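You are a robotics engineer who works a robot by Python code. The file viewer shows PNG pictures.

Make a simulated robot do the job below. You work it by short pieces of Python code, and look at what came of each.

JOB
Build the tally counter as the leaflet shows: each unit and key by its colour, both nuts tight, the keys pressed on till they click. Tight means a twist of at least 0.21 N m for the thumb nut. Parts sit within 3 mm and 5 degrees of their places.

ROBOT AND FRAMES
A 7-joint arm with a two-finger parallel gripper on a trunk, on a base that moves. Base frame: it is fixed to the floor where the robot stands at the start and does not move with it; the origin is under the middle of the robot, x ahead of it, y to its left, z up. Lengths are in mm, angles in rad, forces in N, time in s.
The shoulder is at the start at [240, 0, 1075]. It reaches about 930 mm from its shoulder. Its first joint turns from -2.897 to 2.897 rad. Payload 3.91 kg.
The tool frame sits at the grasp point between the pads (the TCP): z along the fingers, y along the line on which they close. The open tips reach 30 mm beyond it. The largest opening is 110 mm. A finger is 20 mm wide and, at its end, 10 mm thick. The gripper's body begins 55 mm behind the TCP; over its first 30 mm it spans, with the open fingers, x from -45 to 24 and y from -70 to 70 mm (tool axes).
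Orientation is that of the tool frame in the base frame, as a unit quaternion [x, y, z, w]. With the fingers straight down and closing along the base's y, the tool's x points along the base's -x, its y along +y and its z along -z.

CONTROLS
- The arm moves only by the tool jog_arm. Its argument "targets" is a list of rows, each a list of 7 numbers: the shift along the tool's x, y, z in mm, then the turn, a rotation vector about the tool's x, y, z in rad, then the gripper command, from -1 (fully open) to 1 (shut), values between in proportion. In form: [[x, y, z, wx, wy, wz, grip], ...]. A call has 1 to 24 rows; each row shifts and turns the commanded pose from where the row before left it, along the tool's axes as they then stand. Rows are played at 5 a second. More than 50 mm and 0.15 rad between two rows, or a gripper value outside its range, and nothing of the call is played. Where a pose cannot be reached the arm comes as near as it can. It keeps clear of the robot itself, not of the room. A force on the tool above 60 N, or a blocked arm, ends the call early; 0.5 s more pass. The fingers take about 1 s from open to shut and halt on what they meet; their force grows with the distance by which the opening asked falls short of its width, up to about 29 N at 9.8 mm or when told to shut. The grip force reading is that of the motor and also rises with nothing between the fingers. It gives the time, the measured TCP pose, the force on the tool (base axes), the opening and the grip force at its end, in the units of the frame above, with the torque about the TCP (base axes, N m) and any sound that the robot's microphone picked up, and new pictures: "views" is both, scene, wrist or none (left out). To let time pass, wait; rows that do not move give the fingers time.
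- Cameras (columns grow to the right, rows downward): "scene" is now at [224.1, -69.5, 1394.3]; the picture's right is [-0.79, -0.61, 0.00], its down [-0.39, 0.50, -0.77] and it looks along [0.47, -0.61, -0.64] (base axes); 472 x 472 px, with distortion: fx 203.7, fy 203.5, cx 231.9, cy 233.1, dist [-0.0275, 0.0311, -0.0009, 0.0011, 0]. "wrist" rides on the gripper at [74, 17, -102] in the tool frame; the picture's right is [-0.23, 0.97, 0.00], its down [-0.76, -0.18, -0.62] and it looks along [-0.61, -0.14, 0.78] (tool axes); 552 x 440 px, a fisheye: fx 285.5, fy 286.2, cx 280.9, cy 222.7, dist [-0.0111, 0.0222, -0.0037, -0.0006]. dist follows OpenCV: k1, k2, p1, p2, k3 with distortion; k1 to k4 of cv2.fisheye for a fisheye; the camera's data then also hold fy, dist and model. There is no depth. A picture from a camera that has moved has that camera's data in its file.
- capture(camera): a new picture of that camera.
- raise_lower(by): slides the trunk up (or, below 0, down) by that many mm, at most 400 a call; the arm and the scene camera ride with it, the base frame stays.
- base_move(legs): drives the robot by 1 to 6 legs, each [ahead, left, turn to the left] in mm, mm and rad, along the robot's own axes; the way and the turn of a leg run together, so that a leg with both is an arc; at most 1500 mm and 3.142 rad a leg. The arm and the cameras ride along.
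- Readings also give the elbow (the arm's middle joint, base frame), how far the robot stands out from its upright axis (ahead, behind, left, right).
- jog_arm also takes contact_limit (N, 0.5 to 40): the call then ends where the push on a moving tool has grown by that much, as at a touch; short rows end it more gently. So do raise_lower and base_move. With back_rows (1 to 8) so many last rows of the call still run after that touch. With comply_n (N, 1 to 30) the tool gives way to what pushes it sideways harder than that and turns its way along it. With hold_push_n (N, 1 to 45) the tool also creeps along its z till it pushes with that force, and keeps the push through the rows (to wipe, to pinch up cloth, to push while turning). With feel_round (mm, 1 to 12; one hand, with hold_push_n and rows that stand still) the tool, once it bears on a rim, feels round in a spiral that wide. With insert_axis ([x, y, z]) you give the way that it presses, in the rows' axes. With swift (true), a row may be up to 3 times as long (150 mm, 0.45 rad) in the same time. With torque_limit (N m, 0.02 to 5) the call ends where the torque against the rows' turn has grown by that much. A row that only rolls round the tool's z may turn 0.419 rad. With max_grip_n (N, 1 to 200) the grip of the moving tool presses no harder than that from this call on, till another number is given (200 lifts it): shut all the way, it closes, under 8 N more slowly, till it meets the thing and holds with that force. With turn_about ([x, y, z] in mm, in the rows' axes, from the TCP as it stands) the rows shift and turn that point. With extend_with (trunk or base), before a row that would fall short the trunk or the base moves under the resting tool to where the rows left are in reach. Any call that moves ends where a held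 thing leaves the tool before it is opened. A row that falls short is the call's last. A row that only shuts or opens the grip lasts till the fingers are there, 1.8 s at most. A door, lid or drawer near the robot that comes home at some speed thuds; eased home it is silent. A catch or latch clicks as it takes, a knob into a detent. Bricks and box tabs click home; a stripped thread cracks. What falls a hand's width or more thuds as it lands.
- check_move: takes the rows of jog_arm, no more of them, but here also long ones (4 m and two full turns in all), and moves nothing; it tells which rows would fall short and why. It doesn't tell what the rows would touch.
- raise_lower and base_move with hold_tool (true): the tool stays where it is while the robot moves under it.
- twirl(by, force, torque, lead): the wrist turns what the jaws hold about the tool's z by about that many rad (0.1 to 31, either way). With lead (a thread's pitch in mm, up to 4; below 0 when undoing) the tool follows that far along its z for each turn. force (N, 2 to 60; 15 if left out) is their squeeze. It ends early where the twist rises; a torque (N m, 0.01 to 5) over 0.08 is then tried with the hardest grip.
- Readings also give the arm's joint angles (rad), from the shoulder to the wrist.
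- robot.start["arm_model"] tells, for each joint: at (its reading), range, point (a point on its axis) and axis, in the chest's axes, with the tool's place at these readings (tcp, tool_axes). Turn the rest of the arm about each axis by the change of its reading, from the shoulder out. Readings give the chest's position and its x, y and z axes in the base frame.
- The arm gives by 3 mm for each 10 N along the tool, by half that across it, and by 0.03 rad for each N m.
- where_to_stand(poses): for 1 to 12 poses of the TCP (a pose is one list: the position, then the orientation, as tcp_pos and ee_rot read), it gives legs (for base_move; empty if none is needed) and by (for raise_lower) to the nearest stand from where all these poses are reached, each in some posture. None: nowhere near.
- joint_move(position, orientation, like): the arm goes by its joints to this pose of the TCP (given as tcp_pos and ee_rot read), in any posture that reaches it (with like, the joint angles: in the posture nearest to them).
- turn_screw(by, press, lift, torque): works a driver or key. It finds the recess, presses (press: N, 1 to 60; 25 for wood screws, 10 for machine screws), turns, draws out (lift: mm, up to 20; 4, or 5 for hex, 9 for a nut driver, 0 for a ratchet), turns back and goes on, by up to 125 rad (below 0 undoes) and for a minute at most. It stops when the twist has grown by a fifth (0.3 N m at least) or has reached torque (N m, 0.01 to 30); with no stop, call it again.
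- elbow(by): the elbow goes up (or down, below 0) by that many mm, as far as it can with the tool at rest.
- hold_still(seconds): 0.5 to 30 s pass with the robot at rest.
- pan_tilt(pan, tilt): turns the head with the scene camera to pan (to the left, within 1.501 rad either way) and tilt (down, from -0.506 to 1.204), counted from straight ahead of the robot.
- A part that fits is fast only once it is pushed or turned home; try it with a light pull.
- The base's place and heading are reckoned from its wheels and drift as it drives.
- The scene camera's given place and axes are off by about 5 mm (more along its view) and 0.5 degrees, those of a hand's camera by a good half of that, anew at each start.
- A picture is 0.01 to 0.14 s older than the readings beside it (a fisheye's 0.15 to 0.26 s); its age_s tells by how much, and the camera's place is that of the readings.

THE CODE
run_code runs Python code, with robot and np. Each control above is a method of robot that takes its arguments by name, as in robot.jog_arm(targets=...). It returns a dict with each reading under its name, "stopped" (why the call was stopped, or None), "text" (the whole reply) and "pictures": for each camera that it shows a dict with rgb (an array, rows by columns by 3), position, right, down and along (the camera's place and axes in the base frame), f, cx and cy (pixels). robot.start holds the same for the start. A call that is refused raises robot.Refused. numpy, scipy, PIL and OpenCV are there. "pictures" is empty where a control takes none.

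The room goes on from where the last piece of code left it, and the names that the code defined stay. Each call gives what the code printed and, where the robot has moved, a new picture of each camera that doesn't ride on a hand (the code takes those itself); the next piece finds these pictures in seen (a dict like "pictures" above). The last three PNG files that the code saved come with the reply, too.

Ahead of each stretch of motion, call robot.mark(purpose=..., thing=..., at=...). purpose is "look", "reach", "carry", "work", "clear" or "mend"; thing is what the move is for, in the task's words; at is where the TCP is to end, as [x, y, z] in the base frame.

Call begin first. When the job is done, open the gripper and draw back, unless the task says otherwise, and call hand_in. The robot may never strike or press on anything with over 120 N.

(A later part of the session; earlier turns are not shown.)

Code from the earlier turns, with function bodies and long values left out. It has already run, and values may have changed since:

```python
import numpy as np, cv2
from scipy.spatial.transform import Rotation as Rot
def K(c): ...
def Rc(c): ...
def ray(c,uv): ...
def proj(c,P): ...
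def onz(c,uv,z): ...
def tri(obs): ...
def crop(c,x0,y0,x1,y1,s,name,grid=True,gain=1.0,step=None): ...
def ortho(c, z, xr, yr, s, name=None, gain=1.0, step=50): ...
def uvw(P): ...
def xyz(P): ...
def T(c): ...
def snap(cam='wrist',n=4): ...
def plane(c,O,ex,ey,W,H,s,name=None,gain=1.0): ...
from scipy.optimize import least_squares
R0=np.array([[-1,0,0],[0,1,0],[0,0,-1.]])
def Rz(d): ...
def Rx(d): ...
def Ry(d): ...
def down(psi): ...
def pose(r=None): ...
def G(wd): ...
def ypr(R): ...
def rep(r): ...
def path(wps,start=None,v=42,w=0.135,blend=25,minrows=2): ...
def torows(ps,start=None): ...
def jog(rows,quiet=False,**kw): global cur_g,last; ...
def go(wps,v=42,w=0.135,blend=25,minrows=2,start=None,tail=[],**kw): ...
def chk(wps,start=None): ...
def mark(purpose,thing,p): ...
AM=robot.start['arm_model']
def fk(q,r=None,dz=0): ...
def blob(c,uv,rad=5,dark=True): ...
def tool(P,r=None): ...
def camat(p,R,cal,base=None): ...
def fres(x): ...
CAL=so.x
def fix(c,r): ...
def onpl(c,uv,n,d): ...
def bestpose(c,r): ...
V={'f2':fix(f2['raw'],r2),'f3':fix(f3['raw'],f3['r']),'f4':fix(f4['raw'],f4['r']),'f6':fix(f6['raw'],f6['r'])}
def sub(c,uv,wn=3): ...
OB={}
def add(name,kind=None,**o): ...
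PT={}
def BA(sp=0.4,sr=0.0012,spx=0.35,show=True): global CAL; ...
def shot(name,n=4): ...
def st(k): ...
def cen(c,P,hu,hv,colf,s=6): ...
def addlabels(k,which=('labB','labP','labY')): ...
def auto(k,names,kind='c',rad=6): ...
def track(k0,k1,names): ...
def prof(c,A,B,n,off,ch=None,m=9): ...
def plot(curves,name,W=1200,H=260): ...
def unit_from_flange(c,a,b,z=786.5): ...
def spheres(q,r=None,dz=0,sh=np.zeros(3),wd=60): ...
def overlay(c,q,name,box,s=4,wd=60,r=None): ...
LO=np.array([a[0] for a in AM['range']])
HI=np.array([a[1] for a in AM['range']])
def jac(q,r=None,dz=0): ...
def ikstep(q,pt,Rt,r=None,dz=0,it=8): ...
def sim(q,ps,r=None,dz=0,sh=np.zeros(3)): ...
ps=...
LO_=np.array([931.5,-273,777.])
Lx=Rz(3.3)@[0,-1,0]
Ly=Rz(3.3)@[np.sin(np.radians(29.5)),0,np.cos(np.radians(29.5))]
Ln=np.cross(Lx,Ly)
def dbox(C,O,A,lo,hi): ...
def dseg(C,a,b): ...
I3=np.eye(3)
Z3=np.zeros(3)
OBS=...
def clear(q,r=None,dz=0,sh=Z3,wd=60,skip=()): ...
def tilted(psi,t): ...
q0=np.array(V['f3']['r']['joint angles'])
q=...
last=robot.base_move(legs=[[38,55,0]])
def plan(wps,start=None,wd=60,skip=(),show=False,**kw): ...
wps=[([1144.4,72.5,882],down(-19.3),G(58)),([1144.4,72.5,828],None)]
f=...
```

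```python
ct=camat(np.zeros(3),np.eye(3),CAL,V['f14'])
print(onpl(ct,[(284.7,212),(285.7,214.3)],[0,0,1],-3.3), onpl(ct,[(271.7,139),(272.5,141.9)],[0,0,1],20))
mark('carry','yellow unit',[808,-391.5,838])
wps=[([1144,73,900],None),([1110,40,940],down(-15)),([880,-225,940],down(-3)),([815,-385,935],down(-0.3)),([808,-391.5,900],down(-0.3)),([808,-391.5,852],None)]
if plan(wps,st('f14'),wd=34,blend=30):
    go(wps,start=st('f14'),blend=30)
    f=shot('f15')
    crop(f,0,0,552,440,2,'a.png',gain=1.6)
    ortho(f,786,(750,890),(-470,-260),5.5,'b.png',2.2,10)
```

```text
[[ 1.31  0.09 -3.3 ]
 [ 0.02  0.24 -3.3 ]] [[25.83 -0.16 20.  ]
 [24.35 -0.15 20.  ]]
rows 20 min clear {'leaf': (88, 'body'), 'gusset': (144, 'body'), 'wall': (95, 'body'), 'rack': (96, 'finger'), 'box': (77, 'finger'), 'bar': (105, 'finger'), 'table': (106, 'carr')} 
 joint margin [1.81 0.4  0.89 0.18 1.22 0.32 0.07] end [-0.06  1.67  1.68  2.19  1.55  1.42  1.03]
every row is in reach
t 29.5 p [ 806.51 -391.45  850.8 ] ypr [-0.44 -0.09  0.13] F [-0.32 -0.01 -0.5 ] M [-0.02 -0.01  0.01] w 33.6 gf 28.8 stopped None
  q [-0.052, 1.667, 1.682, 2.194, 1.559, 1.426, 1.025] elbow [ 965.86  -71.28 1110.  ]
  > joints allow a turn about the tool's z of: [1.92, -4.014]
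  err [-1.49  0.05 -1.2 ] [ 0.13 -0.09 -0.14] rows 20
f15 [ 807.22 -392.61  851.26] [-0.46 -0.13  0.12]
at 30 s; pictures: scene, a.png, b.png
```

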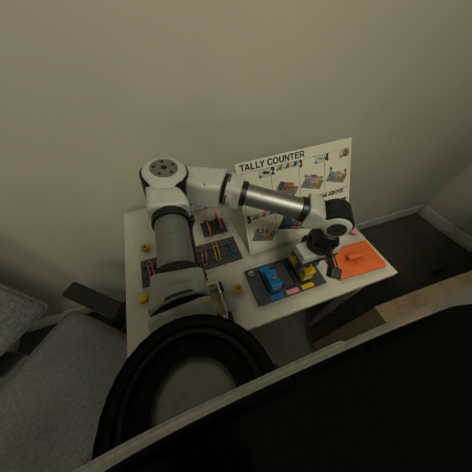

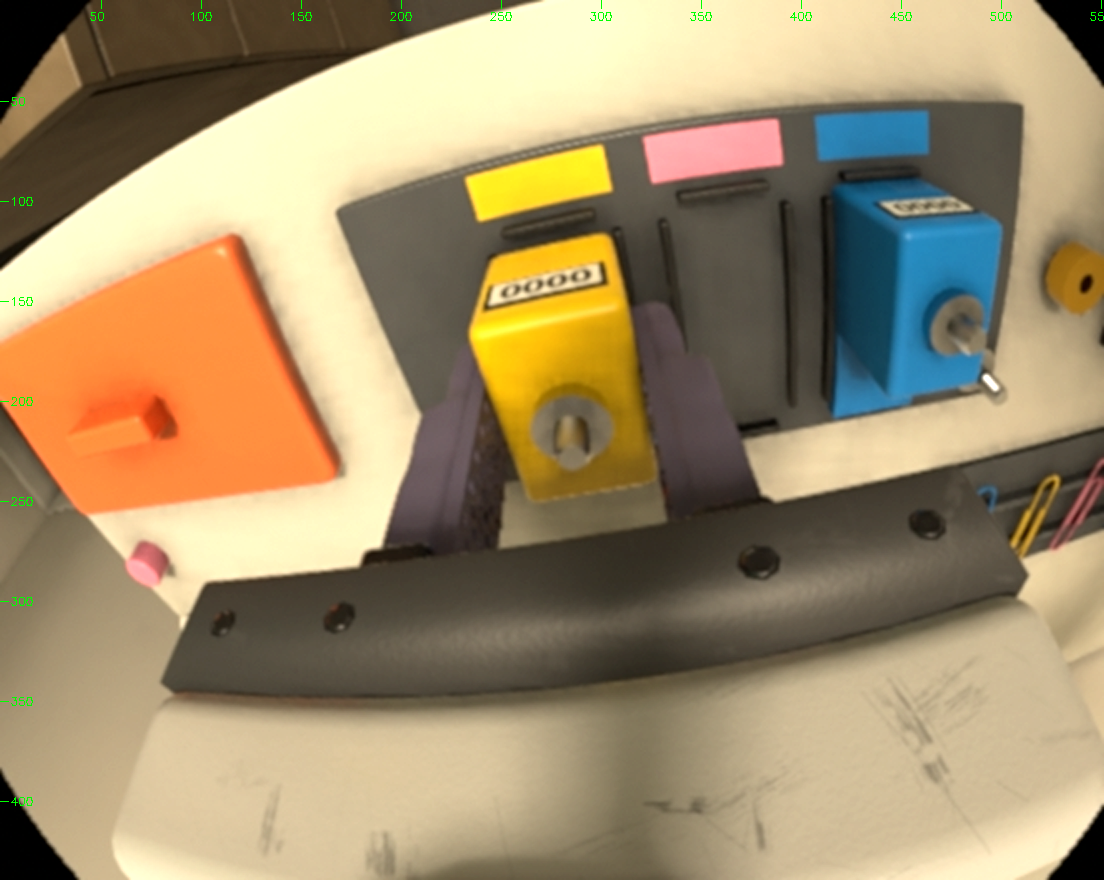

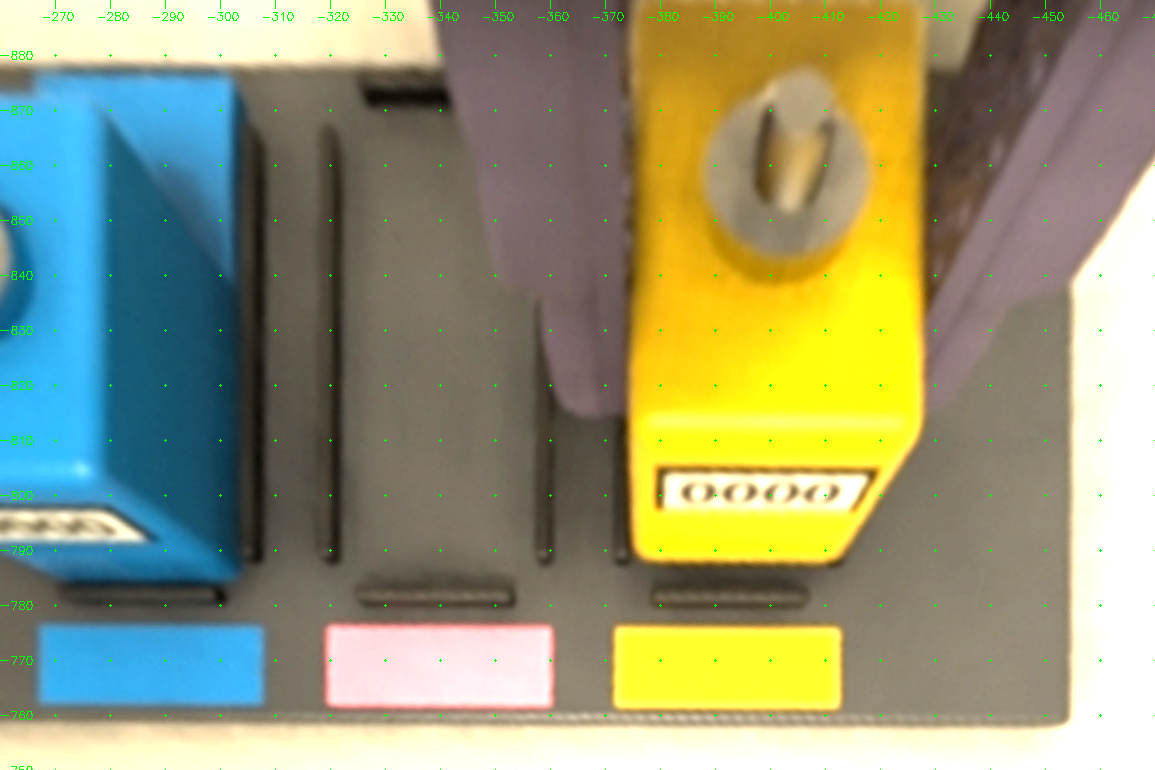

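```python
from scipy.sparse import lil_matrix
SES=np.zeros(3); SC=np.array([900,-200,0.])
def ses(p,R,s):
    M=Rot.from_rotvec([0,0,s[2]]).as_matrix(); return M@(p-SC)+SC+[s[0],s[1],0],M@R
for k in V:
    if 'p0' not in V[k]: V[k]['p0'],V[k]['R0']=V[k]['p'],V[k]['R']
    V[k]['s']=int(k[1:])>=12
def shot(name,n=4):
    c=snap(n=n); p0,R0_=bestpose(c,last); p,R=ses(p0,R0_,SES); d=camat(p,R,CAL,c)
    d.update(p=p,R=R,p0=p0,R0=R0_,raw=c,r=last,s=True); V[name]=d; print(name,p,ypr(R)); return d
def now():
    p,R=pose(); p3,R3=fk(last['joint angles'])[:2]
    return ses((p+p3+[1.3,-0.3,-0.1])/2,Rot.from_matrix(np.array([R,R3])).mean().as_matrix(),SES)
FLAT=['labB','labP','labY','yFR','yBR','bFL','bBL','bFR','bBR','plBL']
def BA(sp=0.6,sr=0.0012,spx=0.35,show=True):
    global CAL,SES
    ns=[n for n in OB if len(OB[n])>1]; vs=[k for k in V if any(k in OB[n] for n in ns)]; B=12
    x0=np.r_[CAL,SES,np.ravel([V[k].get('d',np.zeros(6)) for k in vs]),np.ravel([tri([(V[k],uv) for k,uv in OB[n].items()])[0] for n in ns])]
    def cams(x):
        o={}
        for i,k in enumerate(vs):
            d=x[B+6*i:B+6+6*i]; p,R=V[k]['p0'],V[k]['R0']
            if V[k]['s']: p,R=ses(p,R,x[9:12])
            p=p+d[:3]; R=Rot.from_rotvec(d[3:]).as_matrix()@R
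            o[k]=camat(p,R,x,V[k]); o[k].update(p=p,R=R,d=d)
        return o
    ids={k:[j for j,n in enumerate(ns) if k in OB[n]] for k in vs}; ob={k:np.array([OB[ns[j]][k] for j in ids[k]]) for k in vs}
    fl=[ns.index(n) for n in FLAT]
    def res(x):
        cs=cams(x); X=x[B+6*len(vs):].reshape(-1,3)
        e=[((proj(cs[k],X[ids[k]])-ob[k])/spx).ravel() for k in vs]
        fr=fres(x[:9]); fr[:-9]*=0.6
        return np.r_[np.concatenate(e),(x[B:B+6*len(vs)].reshape(-1,6)/[sp,sp,sp,sr,sr,sr]).ravel(),fr,x[9:12]/[5,5,.01],(X[fl,2]-X[fl,2].mean())/0.3]
    so=least_squares(res,x0,x_scale='jac',loss='soft_l1',f_scale=2,max_nfev=12); x=so.x; CAL=x[:9]; SES=x[9:12]; cs=cams(x); V.update(cs)
    sd=np.sqrt(np.diag(np.linalg.inv(so.jac.T@so.jac)))
    print('cal',CAL[:3],np.degrees(CAL[3:6]),CAL[6:],'sd',sd[:3],np.degrees(sd[3:6]),'ses',SES*[1,1,57.3],'cost',round(so.cost))
    for j,n in enumerate(ns):
        a=B+6*len(vs)+3*j; PT[n]=x[a:a+3]; m=max((np.linalg.norm(proj(cs[k],PT[n])-uv),k) for k,uv in OB[n].items())
        if show is True or (show and n in show) or m[0]>1.3: print(n,PT[n],'sd',sd[a:a+3],'maxres',round(m[0],2),m[1])
    for k in vs[-3:]: print(k,V[k]['p'],ypr(V[k]['R']),V[k]['d'][:3])
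add('nut1',f12=(199,65.7),f13=(193,74.5)); add('matBL','c',f12=(191.5,8.5)); add('matBR','c',f12=(30,198.5))
add('div1',f12=(81,261.5),f13=(57,321.5)); add('div2',f12=(94,249),f13=(69,314.5)); add('rack1','c',f12=(72.5,174),f13=(33,220)); add('barR','b',f12=(114.5,283.5,5))
addlabels('f15'); add('plFR','c',f15=(167,106)); add('plFL','c',f15=(511,51.5)); add('yFR','c',f15=(232,88.5)); add('yBR','c',f15=(238.5,110.5))
add('bFL','c',f15=(463.5,55)); add('bBL','c',f15=(464.5,77)); add('bFR','c',f15=(407,57.5)); add('bBR','c',f15=(408.7,80.5)); add('nut2','b',f15=(542.5,141.5,7))
add('stemB',f10=(283,150.5),f15=(478,162.5))
add('tipL',f6=(363,188),f15=(498,195))
add('bkey',f11=(79,307.3),f12=(56,303),f13=(40.7,341.5))
add('pkey',f6=(47.5,262.5),f7=(27.5,290),f10=(45.5,260.5),f15=(73.5,281.5))
BA()
```

```text
cal [-1.04 -2.23  0.97] [-0.01 -0.28 -0.18] [ 0.64 -0.29 -0.04] sd [0.6  0.35 1.  ] [0.1  0.12 0.08] ses [-0.92 -1.18  0.06] cost 88
plFR [ 758.89 -456.9   784.81] sd [0.67 0.94 1.38] maxres 0.47 f2
plBL [ 879.83 -225.12  785.84] sd [0.73 0.38 1.25] maxres 0.36 f2
yFR [ 761.14 -413.61  785.96] sd [0.64 0.7  1.29] maxres 0.99 f2
yBR [ 775.78 -414.01  785.8 ] sd [0.65 0.69 1.29] maxres 0.26 f2
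colL [ 859.08 -242.16  796.45] sd [0.77 0.42 1.41] maxres 0.73 f2
tipR [ 858.9  -439.54  811.55] sd [0.82 0.81 1.32] maxres 0.24 f2
nut1 [1073.71   66.06  796.33] sd [0.6  0.49 1.12] maxres 0.37 f11
barR [1211.44 -255.89  785.86] sd [1.04 0.91 1.51] maxres 0.22 f12
barL [1211.28  -59.89  787.7 ] sd [0.95 0.54 1.42] maxres 0.28 f2
matBL [1028.4    87.82  783.14] sd [0.62 0.55 1.16] maxres 0.58 f12
matBR [1027.27 -241.36  783.27] sd [0.71 0.81 1.53] maxres 0.71 f3
rack1 [1057.48 -141.25  779.72] sd [0.62 0.47 1.25] maxres 0.33 f2
rack2 [1127.31 -141.78  781.25] sd [0.77 0.57 1.42] maxres 1.12 f11
div1 [1139.61 -209.59  821.18] sd [0.72 0.67 1.26] maxres 0.66 f2
div2 [1138.45 -163.92  823.05] sd [0.68 0.56 1.2 ] maxres 0.57 f11
bcol [1086.16  -58.37  830.52] sd [0.86 0.42 1.54] maxres 0.35 f2
labB [ 769.23 -287.71  785.95] sd [0.58 0.35 1.29] maxres 0.12 f15
labP [ 768.94 -340.7   785.99] sd [0.6  0.45 1.29] maxres 0.2 f10
labY [ 768.65 -393.53  785.94] sd [0.63 0.62 1.29] maxres 0.15 f6
plFL [ 759.75 -224.13  784.87] sd [0.58 0.44 1.44] maxres 0.41 f8
nut2 [ 828.7  -185.18  793.41] sd [0.76 0.64 1.47] maxres 0.23 f6
bFL [ 762.03 -267.15  785.92] sd [0.58 0.38 1.29] maxres 0.58 f6
bBL [ 776.63 -267.45  785.96] sd [0.59 0.36 1.29] maxres 0.22 f6
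bFR [ 761.64 -307.75  785.88] sd [0.59 0.4  1.29] maxres 0.54 f6
bBR [ 776.35 -308.07  785.91] sd [0.6  0.39 1.29] maxres 0.25 f15
cl1 [ 743.02 -143.47  777.87] sd [0.6  1.48 2.31] maxres 0.22 f9
cl2 [ 866.48 -149.69  790.01] sd [1.42 1.3  2.04] maxres 0.55 f6
leafBL [ 931.93 -273.05  775.48] sd [0.82 0.97 1.81] maxres 0.35 f2
stemB [ 810.57 -288.24  836.99] sd [0.67 0.38 1.27] maxres 0.17 f10
tipL [ 861.   -241.08  809.35] sd [0.94 0.53 1.46] maxres 1.11 f6
bkey [1175.98 -468.1   786.42] sd [1.5  5.82 2.66] maxres 0.31 f11
pkey [ 897.29 -672.32  783.9 ] sd [2.03 4.15 2.44] maxres 0.34 f7
f12 [1150.57   96.46  930.05] [-19.9    0.28   0.26] [-0.26 -0.51 -0.  ]
f13 [1142.97   72.63  829.49] [-19.55  -0.21  -0.1 ] [-0.1   0.37  0.35]
f15 [ 806.85 -393.79  852.91] [-0.43 -0.16  0.15] [0.35 0.09 1.65]
at 30 s; pictures: none, as the robot has not moved
```

```python
ps=[(np.array([807.8,-393.95,z]),down(-0.31),1.0) for z in (850,846,843,841,839.5,838,836.5,835,833.5,832)]
jog(torows(ps,st('f15')),contact_limit=7)
f=shot('f16')
def reg(k,sp=1.0,sr=0.002):
    ns=[n for n in OB if k in OB[n] and n in PT]; c=V[k]; p0,R0_=ses(c['p0'],c['R0'],SES)
    X=np.array([PT[n] for n in ns]);o=np.array([OB[n][k] for n in ns])
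    def cam(d):
        p=p0+d[:3];R=Rot.from_rotvec(d[3:]).as_matrix()@R0_; q=camat(p,R,CAL,c); q.update(p=p,R=R,d=d); return q
    so=least_squares(lambda d:np.r_[((proj(cam(d),X)-o)/0.35).ravel(),d/[sp,sp,sp,sr,sr,sr]],np.zeros(6),x_scale='jac',loss='soft_l1')
    V[k]=cam(so.x); print('reg',k,V[k]['p'],ypr(V[k]['R']),'d',so.x[:3],'res',dict(zip(ns,np.linalg.norm(so.fun[:-6].reshape(-1,2),axis=1).round(1)*0.35)) if np.abs(so.fun[:-6]).max()>3 else round(np.abs(so.fun[:-6]).max()*.35,2)); return V[k]
addlabels('f16'); auto('f16',['plFR','plFL','yFR','yBR','bFL','bBL','bFR','bBR']); f=reg('f16')
crop(f,200,40,400,260,5,'b.png',gain=1.8)
```

```text
t 31.6 p [ 809.14 -391.37  839.1 ] ypr [-0.33  0.27  0.19] F [-2.75  1.78  2.5 ] M [ 0.04 -0.05 -0.01] w 33.6 gf 28.8 stopped stopped in row 8: the force on the tool changed by as much as was asked; the commanded pose now lies on the row's line, as far along as the tool got
  q [-0.052, 1.649, 1.712, 2.185, 1.583, 1.408, 1.028] elbow [ 964.49  -70.39 1103.3 ]
  > joints allow a turn about the tool's z of: [1.92, -4.014]
  > stopped in row 8: the force on the tool changed by as much as was asked; the commanded pose now lies on the row's line, as far along as the tool got
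f16 [ 808.06 -393.24  838.22] [-0.23  0.25  0.11]
reg f16 [ 808.09 -394.01  837.85] [-0.25  0.23  0.12] d [ 0.03 -0.77 -0.37] res {'plFR': np.float64(0.175), 'yFR': np.float64(1.0499999999999998), 'yBR': np.float64(0.21), 'labB': np.float64(0.7), 'labP': np.float64(0.595), 'labY': np.float64(0.21), 'plFL': np.float64(0.63), 'bFL': np.float64(1.295), 'bBL': np.float64(1.295), 'bFR': np.float64(0.175), 'bBR': np.float64(1.4349999999999998)}
at 32 s; pictures: scene, b.png
```

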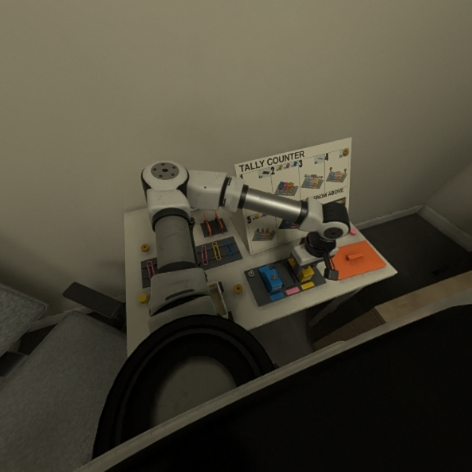

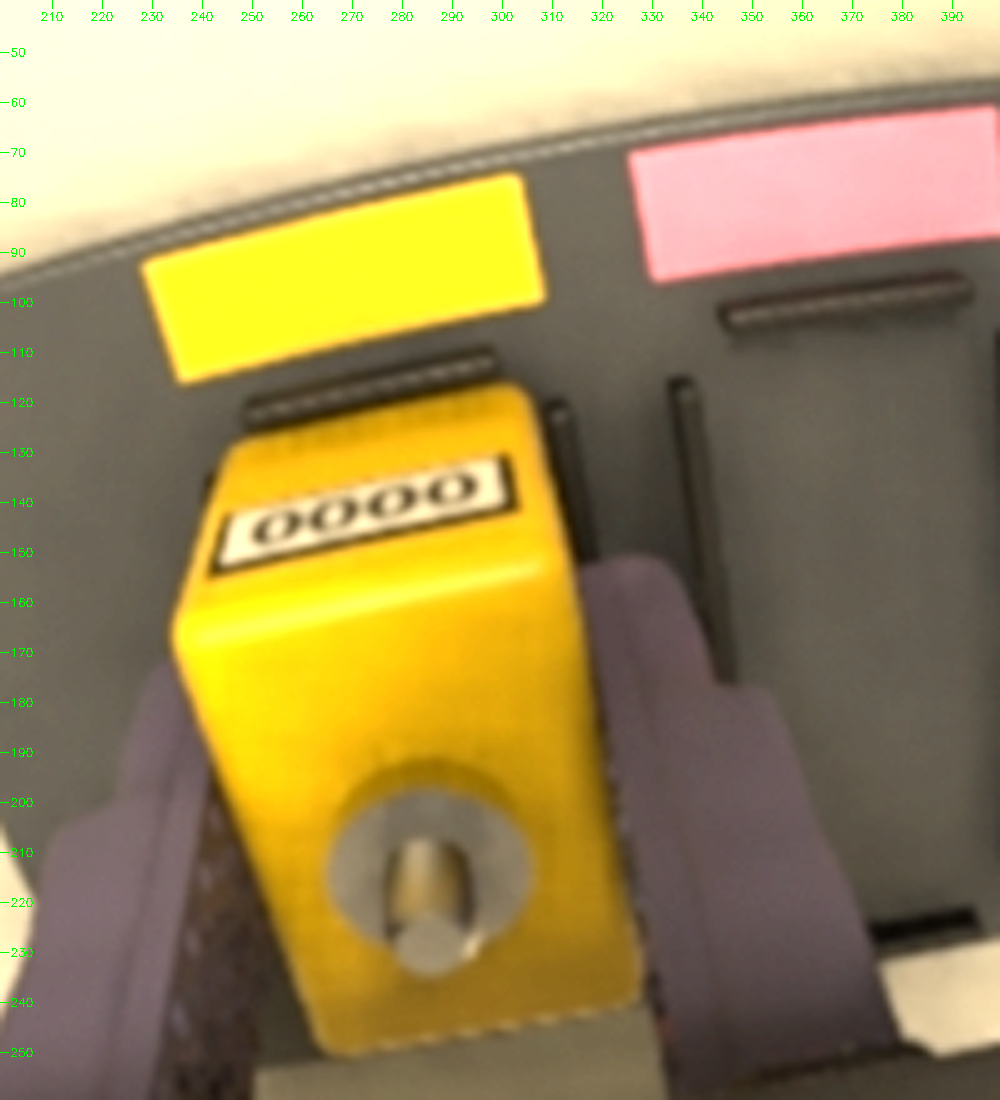

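```python
for n in ['plFR','plFL','yFR','yBR','bFL','bBL','bFR','bBR']: OB[n].pop('f16')
mark('clear','yellow unit',[808,-394,920])
jog([[0,0,0,0,0,0,G(45)]])
PK=np.array([1211.5,-390.,776]); psiP=106.3; tP=38
RP=tilted(psiP,tP); dirP=Rz(psiP)@[1,0,0]
gP=PK-4*dirP+[0,0,25]-30*RP[:,2]; print(gP)
s_=now()
wps=[([808,-394,905],down(0),G(45)),([830,-350,945],down(3),G(47)),([900,-170,950],tilted(25,5),G(54)),([1060,-90,945],tilted(70,25),G(58)),([1175,-160,925],tilted(100,38),G(58)),(gP+45*dirP+[0,0,62],RP,G(58))]
plan(wps+[(gP,RP)],s_,wd=58,show=True,blend=40)
# placing posture
Rpl=tilted(-0.31,tP); gpl=np.array([810.1,-340.9,786])-4*np.array([1,0,0])+[0,0,25]-30*Rpl[:,2]
plan([(gpl+[0,0,100],Rpl),(gpl,Rpl)],s_,wd=40,show=True)
```

```text
t 32.7 p [ 809.14 -391.37  839.1 ] ypr [-0.33  0.13  0.09] F [0.09 0.03 0.1 ] M [-0.01  0.02 -0.02] w 45.2 gf 0.0 stopped None
  q [-0.052, 1.649, 1.712, 2.187, 1.585, 1.408, 1.026] elbow [ 964.49  -70.39 1103.3 ]
  > mean force: [-0.05, 0.17, 0.13]
  > joints allow a turn about the tool's z of: [1.92, -4.014]
[1207.44 -376.11  824.64]
[ 808.27 -393.57  854.09] [-0.05  1.67  1.67  2.19  1.55  1.43  1.03] {}
[ 808.65 -392.75  883.68] [-0.07  1.71  1.61  2.19  1.48  1.46  1.03] {}
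[ 815.42 -379.15  916.68] [-0.12  1.75  1.53  2.21  1.4   1.5   1.05] {}
[ 828.92 -350.84  938.98] [-0.22  1.77  1.46  2.25  1.35  1.53  1.07] {}
[ 843.4  -315.49  945.8 ] [-0.35  1.76  1.43  2.29  1.32  1.54  1.07] {}
[ 858.02 -277.94  947.  ] [-0.49  1.75  1.41  2.33  1.3   1.55  1.09] {}
[ 872.65 -240.32  948.05] [-0.63  1.73  1.39  2.36  1.29  1.56  1.12] {}
[ 887.36 -202.9   949.08] [-0.76  1.71  1.38  2.37  1.27  1.57  1.16] {}
[ 904.51 -171.96  949.65] [-0.87  1.69  1.37  2.35  1.26  1.59  1.19] {}
[ 927.45 -156.33  949.14] [-0.92  1.66  1.38  2.28  1.25  1.58  1.2 ] {}
[ 951.7  -144.15  948.38] [-0.95  1.64  1.39  2.21  1.24  1.57  1.19] {}
[ 975.96 -132.02  947.63] [-0.98  1.62  1.4   2.13  1.22  1.56  1.17] {}
[1000.22 -119.89  946.87] [-0.99  1.6   1.41  2.05  1.21  1.55  1.15] {}
[1024.8  -107.61  946.1 ] [-1.    1.58  1.41  1.97  1.19  1.54  1.12] {}
[1049.15  -96.84  945.16] [-1.01  1.56  1.42  1.88  1.17  1.52  1.09] {}
[1074.45  -99.69  942.37] [-0.98  1.54  1.42  1.81  1.17  1.48  1.03] {}
[1100.59 -114.71  937.94] [-0.94  1.52  1.43  1.75  1.19  1.4   0.95] {}
[1126.79 -130.65  933.38] [-0.9   1.5   1.43  1.7   1.21  1.32  0.86] {}
[1152.79 -146.81  928.79] [-0.86  1.48  1.44  1.65  1.23  1.24  0.78] {}
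[1172.94 -169.23  923.08] [-0.81  1.47  1.45  1.62  1.27  1.16  0.68] {}
[1180.17 -205.47  914.91] [-0.74  1.47  1.47  1.6   1.31  1.1   0.6 ] {}
[1184.69 -244.61  906.23] [-0.67  1.48  1.5   1.58  1.36  1.05  0.51] {}
[1189.18 -283.77  897.52] [-0.58  1.48  1.52  1.55  1.4   1.    0.43] {}
[1193.87 -321.38  886.55] [-0.49  1.48  1.55  1.5   1.44  0.96  0.37] {'leaf': (31, 'wrist')}
[1199.8  -349.66  861.94] [-0.42  1.45  1.57  1.44  1.47  0.92  0.35] {'leaf': (20, 'wrist'), 'gusset': (46, 'body'), 'wall': (49, 'body')}
[1204.74 -366.89  837.87] [-0.37  1.42  1.59  1.38  1.49  0.89  0.36] {'leaf': (29, 'fork'), 'gusset': (36, 'body'), 'wall': (44, 'body'), 'bar': (48, 'body')}
[1207.44 -376.11  824.64] [-0.34  1.4   1.6   1.34  1.5   0.87  0.37] {'leaf': (33, 'fork'), 'gusset': (31, 'body'), 'wall': (41, 'body'), 'bar': (40, 'body')}
rows 27 min clear {'leaf': (20, 'wrist'), 'gusset': (31, 'body'), 'wall': (41, 'body'), 'rack': (62, 'finger'), 'box': (76, 'finger'), 'bar': (40, 'body'), 'table': (66, 'body')} 
 joint margin [1.86 0.4  0.89 0.2  1.32 0.42 1.81] end [-0.34  1.4   1.6   1.34  1.5   0.87  0.37]
every row is in reach
[ 809.67 -389.17  845.67] [-0.08  1.64  1.68  2.18  1.52  1.41  1.07] {}
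[ 812.15 -381.18  860.44] [-0.14  1.62  1.64  2.16  1.42  1.42  1.15] {}
[ 815.45 -370.49  880.18] [-0.19  1.59  1.58  2.12  1.28  1.45  1.25] {}
[ 818.76 -359.8   899.92] [-0.24  1.56  1.54  2.08  1.15  1.5   1.33] {}
[ 822.06 -349.12  919.63] [-0.28  1.53  1.5   2.03  1.02  1.55  1.39] {}
[ 824.45 -341.38  922.38] [-0.3   1.49  1.5   2.    0.96  1.58  1.43] {}
[ 824.57 -341.    882.73] [-0.31  1.44  1.57  2.    1.03  1.55  1.46] {'leaf': (46, 'fork'), 'gusset': (45, 'wrist')}
[ 824.57 -341.    851.43] [-0.31  1.41  1.63  1.99  1.09  1.52  1.49] {'leaf': (32, 'fork'), 'gusset': (41, 'wrist')}
[ 824.57 -341.    834.64] [-0.31  1.39  1.66  1.98  1.11  1.51  1.51] {'leaf': (24, 'fork'), 'gusset': (44, 'wrist')}
rows 9 min clear {'leaf': (24, 'fork'), 'gusset': (41, 'wrist'), 'wall': (256, 'fore0'), 'rack': (132, 'fore0'), 'box': (102, 'elbow'), 'bar': (236, 'fore0'), 'table': (76, 'body')} 
 joint margin [2.55 0.52 0.88 0.39 1.34 0.43 1.49] end [-0.31  1.39  1.66  1.98  1.11  1.51  1.51]
every row is in reach
at 33 s; pictures: scene
```

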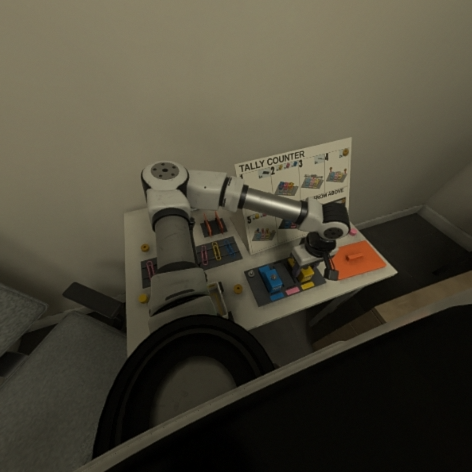

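```python
tP=36; RP=tilted(psiP,tP); gP=PK-4*dirP+[0,0,25]-30*RP[:,2]
wps=[([808,-394,905],down(0),G(45)),([830,-350,945],down(3),G(47)),([900,-180,950],tilted(30,7),G(54)),([1060,-110,945],tilted(70,25),G(58)),([1170,-170,922],tilted(98,36),G(58)),(gP+68*dirP+[0,0,58],RP,G(58))]
if plan(wps+[(gP,RP)],s_,wd=58,blend=40):
    mark('reach','pink unit',gP)
    go(wps,start=s_,blend=40)
    f=shot('f17')
    crop(f,0,0,552,440,2,'a.png',gain=1.6)
    ortho(f,822,(1150,1270),(-440,-320),8,'b.png',2,10)
```

```text
rows 25 min clear {'leaf': (21, 'wrist'), 'gusset': (31, 'body'), 'wall': (40, 'body'), 'rack': (55, 'finger'), 'box': (77, 'finger'), 'bar': (43, 'body'), 'table': (69, 'body')} 
 joint margin [1.89 0.4  0.89 0.22 1.32 0.44 1.89] end [-0.32  1.42  1.6   1.32  1.5   0.91  0.36]
every row is in reach
t 37.7 p [1188.54 -309.77  882.3 ] ypr [106.29  36.01   0.41] F [0.09 0.35 0.1 ] M [-0.01 -0.01 -0.01] w 57.5 gf 0.0 stopped None
  q [-0.51, 1.485, 1.559, 1.52, 1.447, 0.983, 0.353] elbow [ 931.01   87.81 1047.1 ]
  > joints allow a turn about the tool's z of: [2.618, -4.189]
  err [-0.05  1.88 -0.97] [-0.1   0.32 -0.25] rows 23
f17 [1188.72 -311.49  881.18] [106.36  35.99   0.41]
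at 38 s; pictures: scene, a.png, b.png
```

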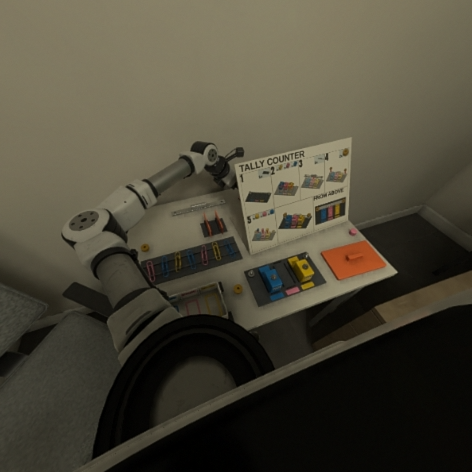

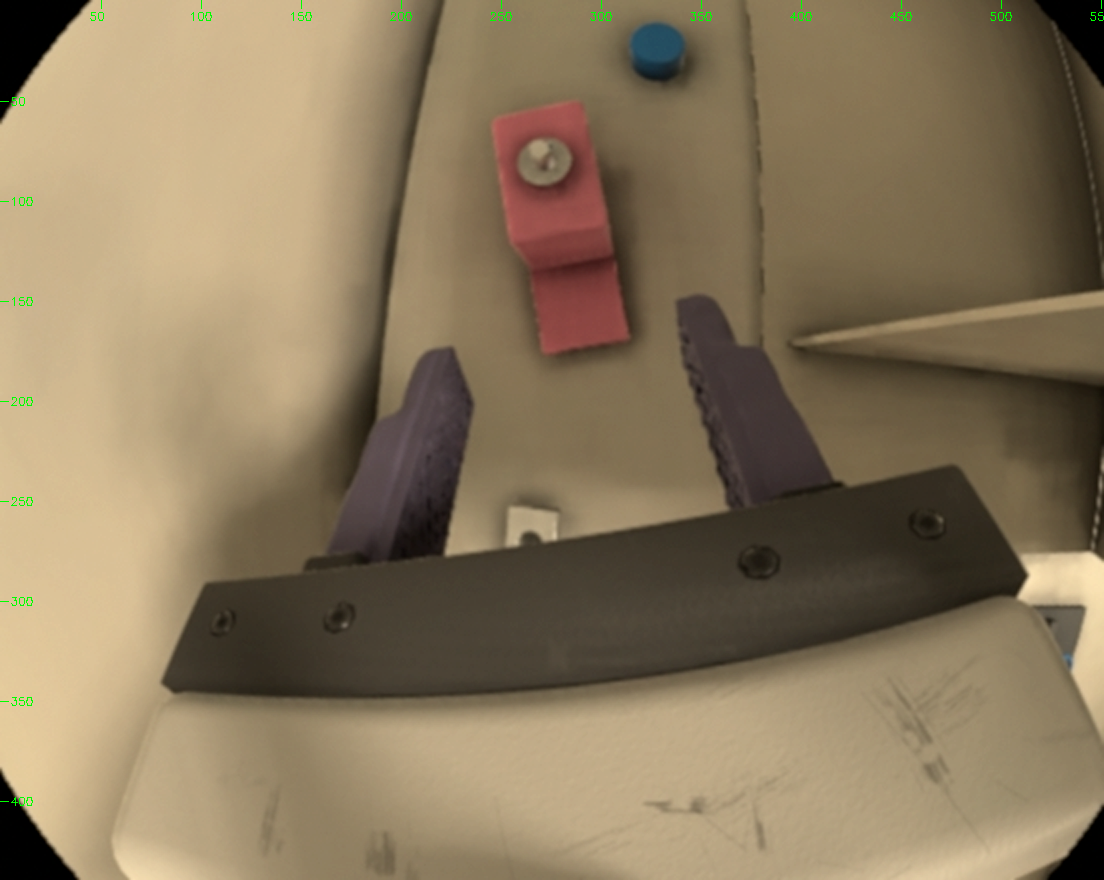

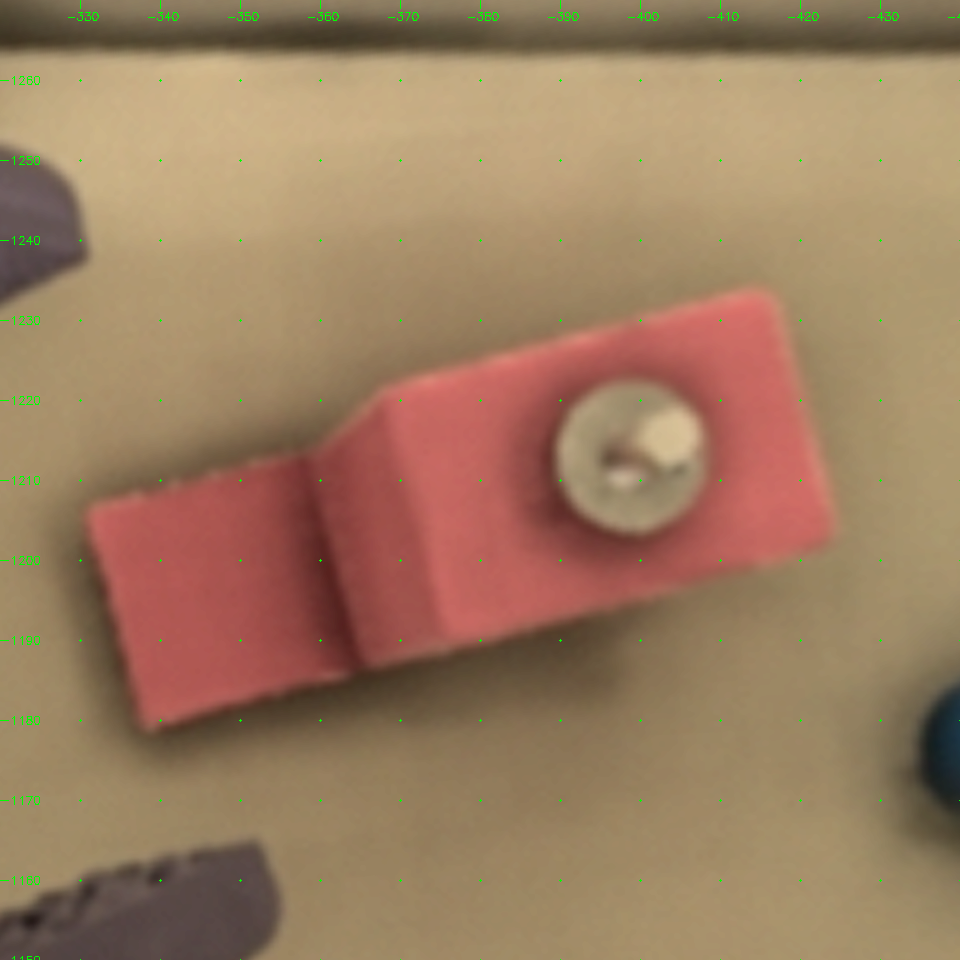

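```python
f=V['f17']
print(unit_from_flange(f,sub(f,(270.7,177)),sub(f,(315,169.5)),786), onz(f,(271.5,80),827), onz(f,(328,22),794), onz(f,(395,172),780))
PK=np.array([1211.9,-396.0,776]); psiP=104.5; dirP=Rz(psiP)@[1,0,0]; RP=tilted(psiP,tP); gP=PK-3*dirP+[0,0,25]-30*RP[:,2]
wps=[(gP+28*dirP+[0,0,24],RP,G(56)),(gP,RP)]
if plan(wps,st('f17'),wd=58,v=22,show=True):
    mark('reach','pink unit',gP)
    go(wps,start=st('f17'),v=22)
    shot('f18')
    jog([[0,0,0,0,0,0,1]])
    f=shot('f19')
    crop(V['f18'],0,0,552,440,2,'a.png',gain=1.6)
    crop(f,150,50,430,320,4,'b.png',gain=1.8)
    ortho(f,822,(1150,1270),(-440,-320),8,'c.png',2,10)
```

```text
(array([1210.78, -394.46,  786.  ]), np.float64(104.64700383769852), np.float64(34.959747441127476)) [1212.1  -396.69  827.  ] [1176.79 -472.85  794.  ] [1114.29 -348.37  780.  ]
[1190.66 -318.2   876.23] [-0.49  1.48  1.56  1.5   1.45  0.98  0.35] {'leaf': (28, 'wrist'), 'gusset': (49, 'finger')}
[1194.3  -330.79  866.93] [-0.45  1.47  1.57  1.47  1.46  0.97  0.37] {'leaf': (23, 'wrist'), 'gusset': (49, 'finger')}
[1199.09 -347.48  854.44] [-0.4   1.45  1.58  1.41  1.46  0.95  0.39] {'leaf': (24, 'wrist'), 'gusset': (46, 'body'), 'wall': (47, 'body')}
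[1203.52 -363.68  841.22] [-0.36  1.43  1.58  1.36  1.47  0.94  0.4 ] {'leaf': (28, 'fork'), 'gusset': (40, 'body'), 'wall': (43, 'body')}
[1206.61 -375.54  830.84] [-0.32  1.42  1.59  1.32  1.48  0.93  0.41] {'leaf': (29, 'fork'), 'gusset': (34, 'body'), 'wall': (40, 'body'), 'bar': (48, 'body')}
[1208.24 -381.83  825.27] [-0.3   1.41  1.59  1.3   1.48  0.92  0.41] {'leaf': (29, 'fork'), 'gusset': (32, 'body'), 'wall': (38, 'body'), 'bar': (47, 'body')}
rows 6 min clear {'leaf': (23, 'wrist'), 'gusset': (32, 'body'), 'wall': (38, 'body'), 'rack': (72, 'body'), 'box': (114, 'elbow'), 'bar': (47, 'body'), 'table': (69, 'body')} 
 joint margin [2.37 0.68 0.97 1.06 1.38 1.03 2.59] end [-0.3   1.41  1.59  1.3   1.48  0.92  0.41]
every row is in reach
t 39.4 p [1208.54 -379.81  827.4 ] ypr [104.74  36.01  -0.43] F [-0.29  0.22  0.3 ] M [-0.    0.01 -0.02] w 57.5 gf 0.1 stopped None
  q [-0.307, 1.415, 1.599, 1.307, 1.489, 0.911, 0.4] elbow [ 955.11   18.79 1019.5 ]
  > joints allow a turn about the tool's z of: [2.443, -3.491]
  err [0.31 2.02 2.13] [ 0.08 -0.34  0.49] rows 6
f18 [1208.38 -380.51  826.27] [104.81  35.94  -0.38]
t 40.6 p [1208.42 -380.06  827.9 ] ypr [104.74  36.01  -0.43] F [0.37 0.45 0.3 ] M [0.02 0.01 0.02] w 33.4 gf 28.6 stopped None
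  q [-0.307, 1.415, 1.599, 1.307, 1.489, 0.911, 0.4] elbow [ 955.11   18.79 1019.5 ]
  > mean force: [-0.15, 0.13, 0.37]
  > joints allow a turn about the tool's z of: [2.443, -3.491]
f19 [1208.27 -380.72  826.61] [104.8   35.95  -0.38]
at 41 s; pictures: scene, a.png, b.png, c.png
```

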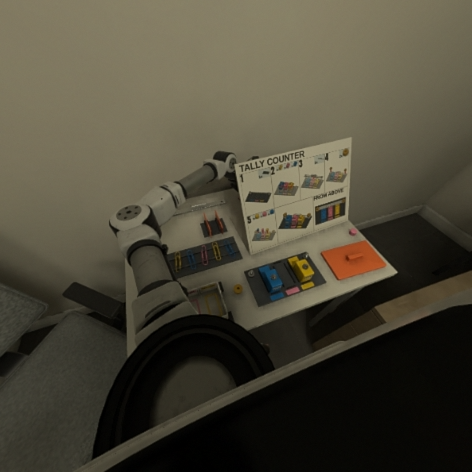

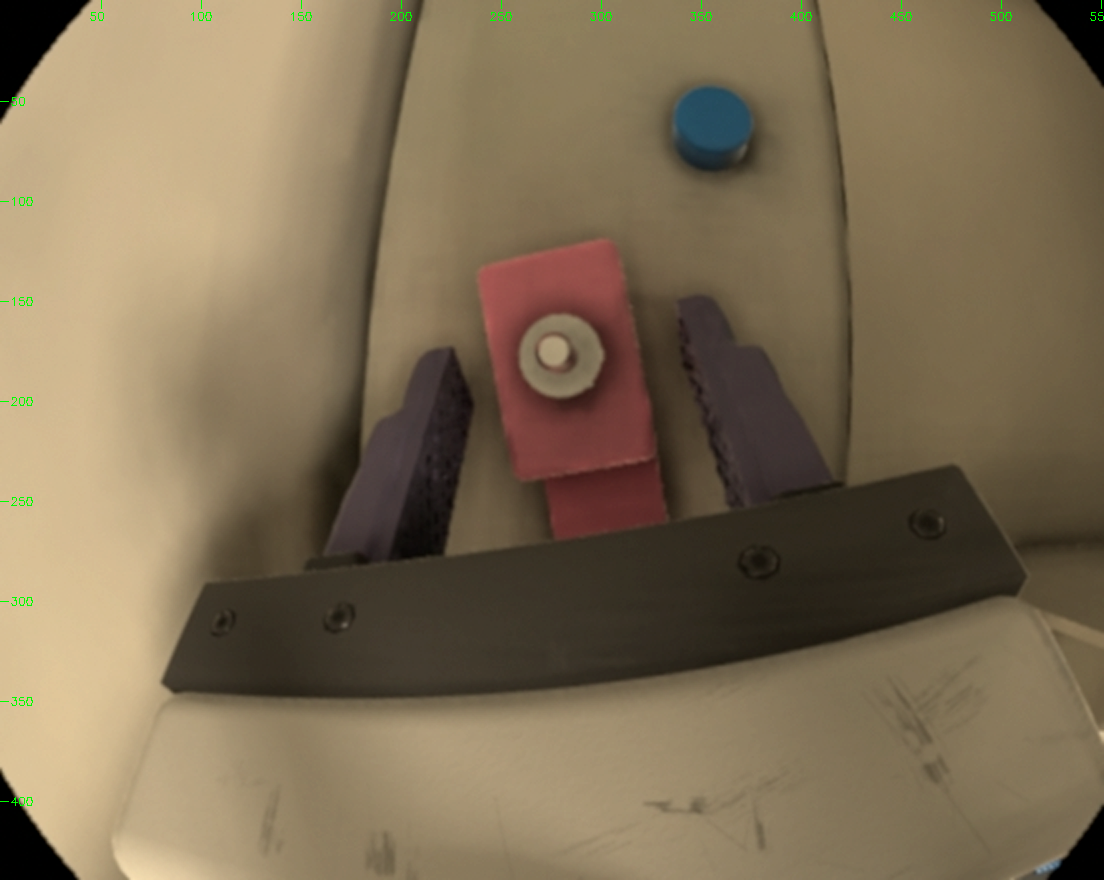

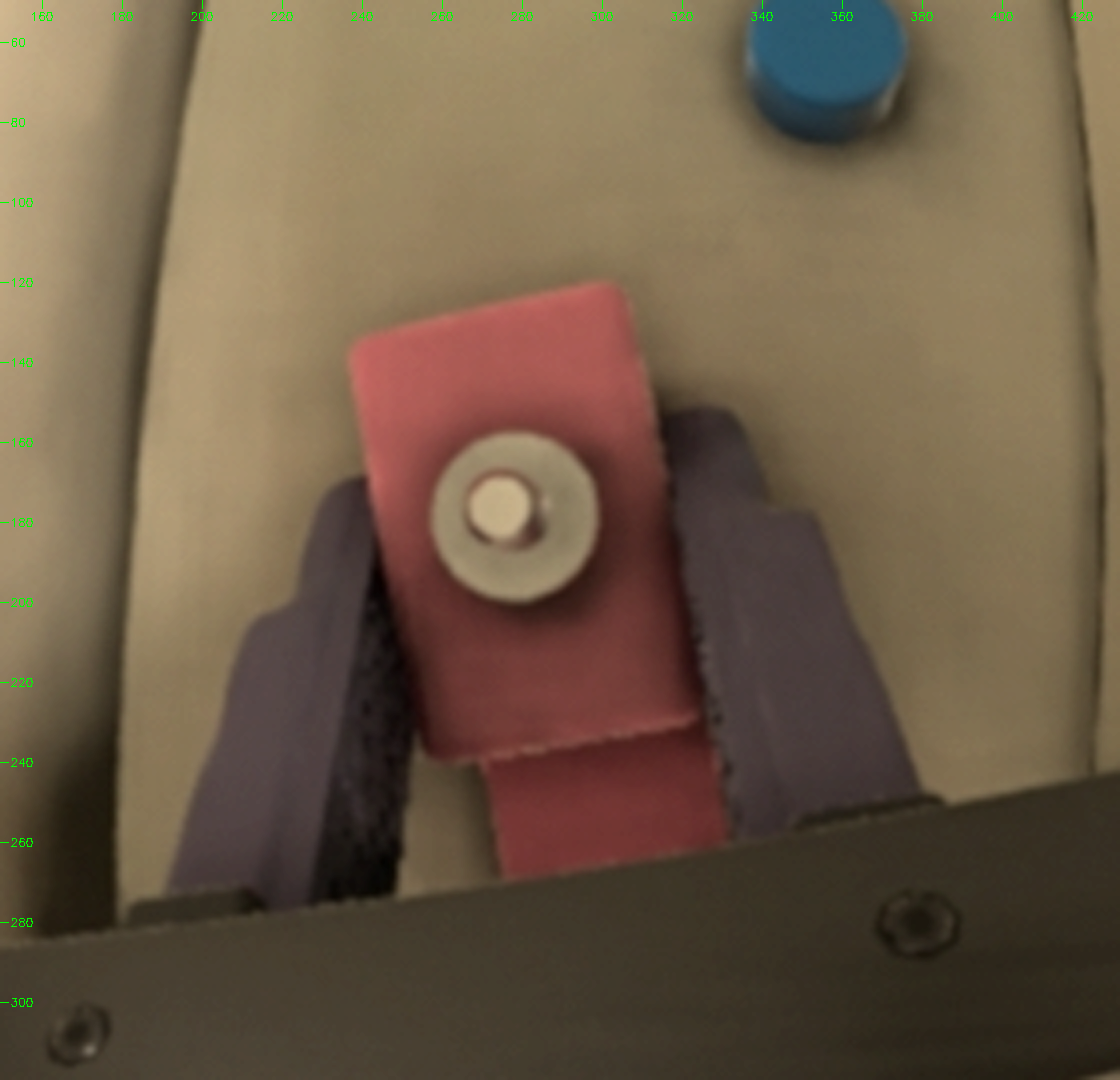

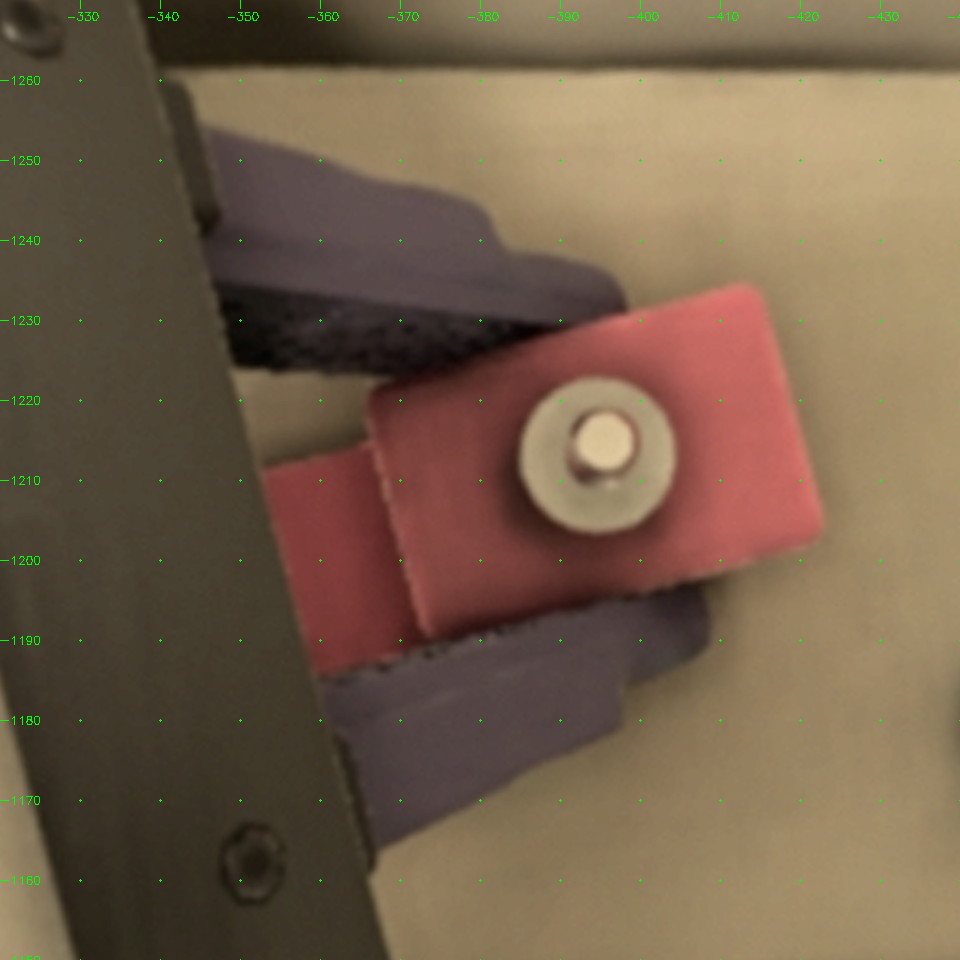

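```python
f=V['f19']; colP=f['R'].T@(onz(f,(278.4,178.7),827)-f['p']); upP=f['R'].T@[0,0,1]; print(colP,upP)
Rpl=tilted(-0.31,35.95); gpl=np.array([810.1,-340.9,837])-Rpl@colP; print(gpl)
p=f['p']
wps=[(p+8*dirP+[0,0,16],None),(p+75*dirP+[0,0,55],None),([1170,-170,915],tilted(96,36)),([1040,-85,935],tilted(62,36)),([868,-130,935],tilted(18,36)),([824,-255,932],tilted(1,36)),([824.5,-341,925],Rpl),([824.5,-341,893],Rpl)]
if plan(wps+[(gpl,Rpl)],st('f19'),wd=34,blend=30,show=True):
    pass
```

```text
[11.59 -0.3   7.92] [ 0.59 -0.01 -0.81]
[ 824.13 -340.67  836.61]
[1205.87 -371.46  839.29] [-0.34  1.44  1.59  1.34  1.48  0.93  0.38] {'leaf': (26, 'fork'), 'gusset': (37, 'body'), 'wall': (41, 'body')}
[1199.74 -347.73  857.7 ] [-0.4   1.46  1.58  1.42  1.47  0.95  0.38] {'leaf': (22, 'wrist'), 'gusset': (46, 'body'), 'wall': (47, 'body')}
[1191.01 -312.45  877.77] [-0.5   1.48  1.56  1.51  1.44  0.98  0.39] {'leaf': (33, 'wrist')}
[1184.67 -273.93  889.86] [-0.59  1.48  1.53  1.55  1.39  1.03  0.47] {}
[1179.   -233.79  899.58] [-0.68  1.48  1.51  1.58  1.34  1.09  0.58] {}
[1173.15 -193.8   909.24] [-0.75  1.48  1.48  1.59  1.28  1.16  0.68] {}
[1157.39 -162.58  916.74] [-0.82  1.47  1.46  1.62  1.23  1.23  0.8 ] {}
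[1128.57 -142.91  921.37] [-0.88  1.46  1.44  1.67  1.18  1.32  0.92] {}
[1099.21 -123.72  925.89] [-0.94  1.45  1.43  1.71  1.13  1.4   1.04] {}
[1070.19 -104.75  930.35] [-0.99  1.45  1.42  1.76  1.09  1.49  1.15] {}
[1040.75  -89.06  934.29] [-1.03  1.44  1.41  1.81  1.05  1.57  1.25] {}
[1010.84  -92.64  935.  ] [-1.05  1.44  1.41  1.88  1.03  1.62  1.31] {}
[ 980.83 -100.48  935.  ] [-1.05  1.43  1.41  1.95  1.02  1.66  1.36] {}
[ 950.81 -108.33  935.  ] [-1.04  1.43  1.41  2.02  1.    1.7   1.4 ] {}
[ 920.79 -116.19  935.  ] [-1.03  1.43  1.42  2.1   0.98  1.73  1.44] {}
[ 891.16 -124.01  935.  ] [-1.02  1.42  1.42  2.17  0.97  1.75  1.47] {}
[ 865.75 -140.82  934.73] [-0.96  1.42  1.43  2.23  0.96  1.76  1.48] {}
[ 850.99 -178.34  933.84] [-0.84  1.43  1.43  2.24  0.96  1.73  1.45] {}
[ 837.15 -217.66  932.9 ] [-0.69  1.44  1.44  2.22  0.96  1.7   1.43] {}
[ 825.7  -257.35  931.54] [-0.55  1.44  1.44  2.18  0.97  1.67  1.41] {}
[ 824.26 -298.63  928.44] [-0.42  1.45  1.45  2.11  0.99  1.64  1.39] {}
[ 824.46 -334.37  920.18] [-0.32  1.45  1.47  2.03  1.01  1.62  1.39] {}
[ 824.43 -340.92  884.59] [-0.31  1.41  1.54  2.02  1.08  1.59  1.42] {}
[ 824.24 -340.77  853.09] [-0.31  1.37  1.59  2.01  1.14  1.56  1.45] {'leaf': (38, 'fork'), 'gusset': (46, 'wrist')}
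[ 824.13 -340.67  836.61] [-0.32  1.35  1.63  2.    1.17  1.55  1.47] {'leaf': (31, 'fork'), 'gusset': (48, 'wrist')}
rows 25 min clear {'leaf': (22, 'wrist'), 'gusset': (37, 'body'), 'wall': (41, 'body'), 'rack': (52, 'finger'), 'box': (62, 'finger'), 'bar': (52, 'finger'), 'table': (80, 'body')} 
 joint margin [1.81 0.68 0.94 0.33 1.38 0.25 1.52] end [-0.32  1.35  1.63  2.    1.17  1.55  1.47]
every row is in reach
at 41 s; pictures: scene
```

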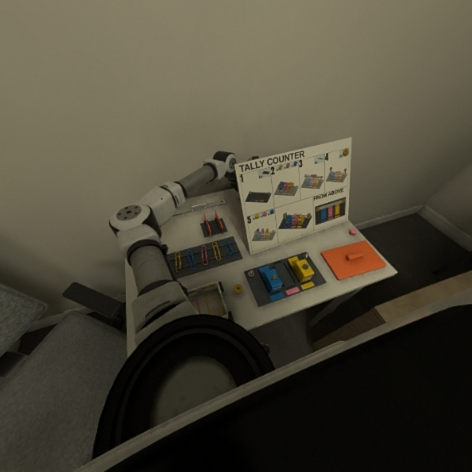

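```python
wps[-1]=([824.1,-340.7,858],Rpl)
mark('carry','pink unit',gpl)
go(wps,start=st('f19'),blend=30)
f=shot('f20')
addlabels('f20'); auto('f20',['plFR','plFL']); f=reg('f20')
crop(f,0,0,552,440,2,'a.png',gain=1.6)
ortho(f,786,(750,890),(-445,-235),5.5,'b.png',2.2,10)
ortho(f,837,(770,860),(-415,-265),8,'c.png',1.6,10);
```

```text
t 45.9 p [ 823.86 -338.53  874.8 ] ypr [-0.78 36.2  -0.08] F [ 0.51 -0.24 -0.3 ] M [-0.    0.01 -0.04] w 33.4 gf 28.9 stopped None
  q [-0.312, 1.435, 1.583, 2.014, 1.072, 1.548, 1.457] elbow [ 952.93   20.46 1029.5 ]
  > joints allow a turn about the tool's z of: [1.571, -5.061]
t 46.5 p [ 826.55 -340.45  858.6 ] ypr [-0.87 36.21  0.01] F [ 0.53  0.29 -0.6 ] M [ 0.02  0.02 -0.01] w 33.4 gf 28.7 stopped None
  q [-0.311, 1.415, 1.611, 2.0, 1.1, 1.538, 1.477] elbow [ 953.27   19.2  1018.3 ]
  > joints allow a turn about the tool's z of: [1.571, -5.061]
  err [2.45 0.25 0.6 ] [ 0.01  0.26 -0.56] rows 25
f20 [ 826.28 -341.32  858.91] [-0.7  36.19  0.08]
reg f20 [ 823.64 -339.86  857.89] [-0.78 36.2  -0.01] d [-2.64  1.46 -1.02] res {'plFR': np.float64(4.935), 'labB': np.float64(4.13), 'labP': np.float64(3.78), 'labY': np.float64(3.5), 'plFL': np.float64(2.73)}
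at 47 s; pictures: scene, a.png, b.png, c.png
```

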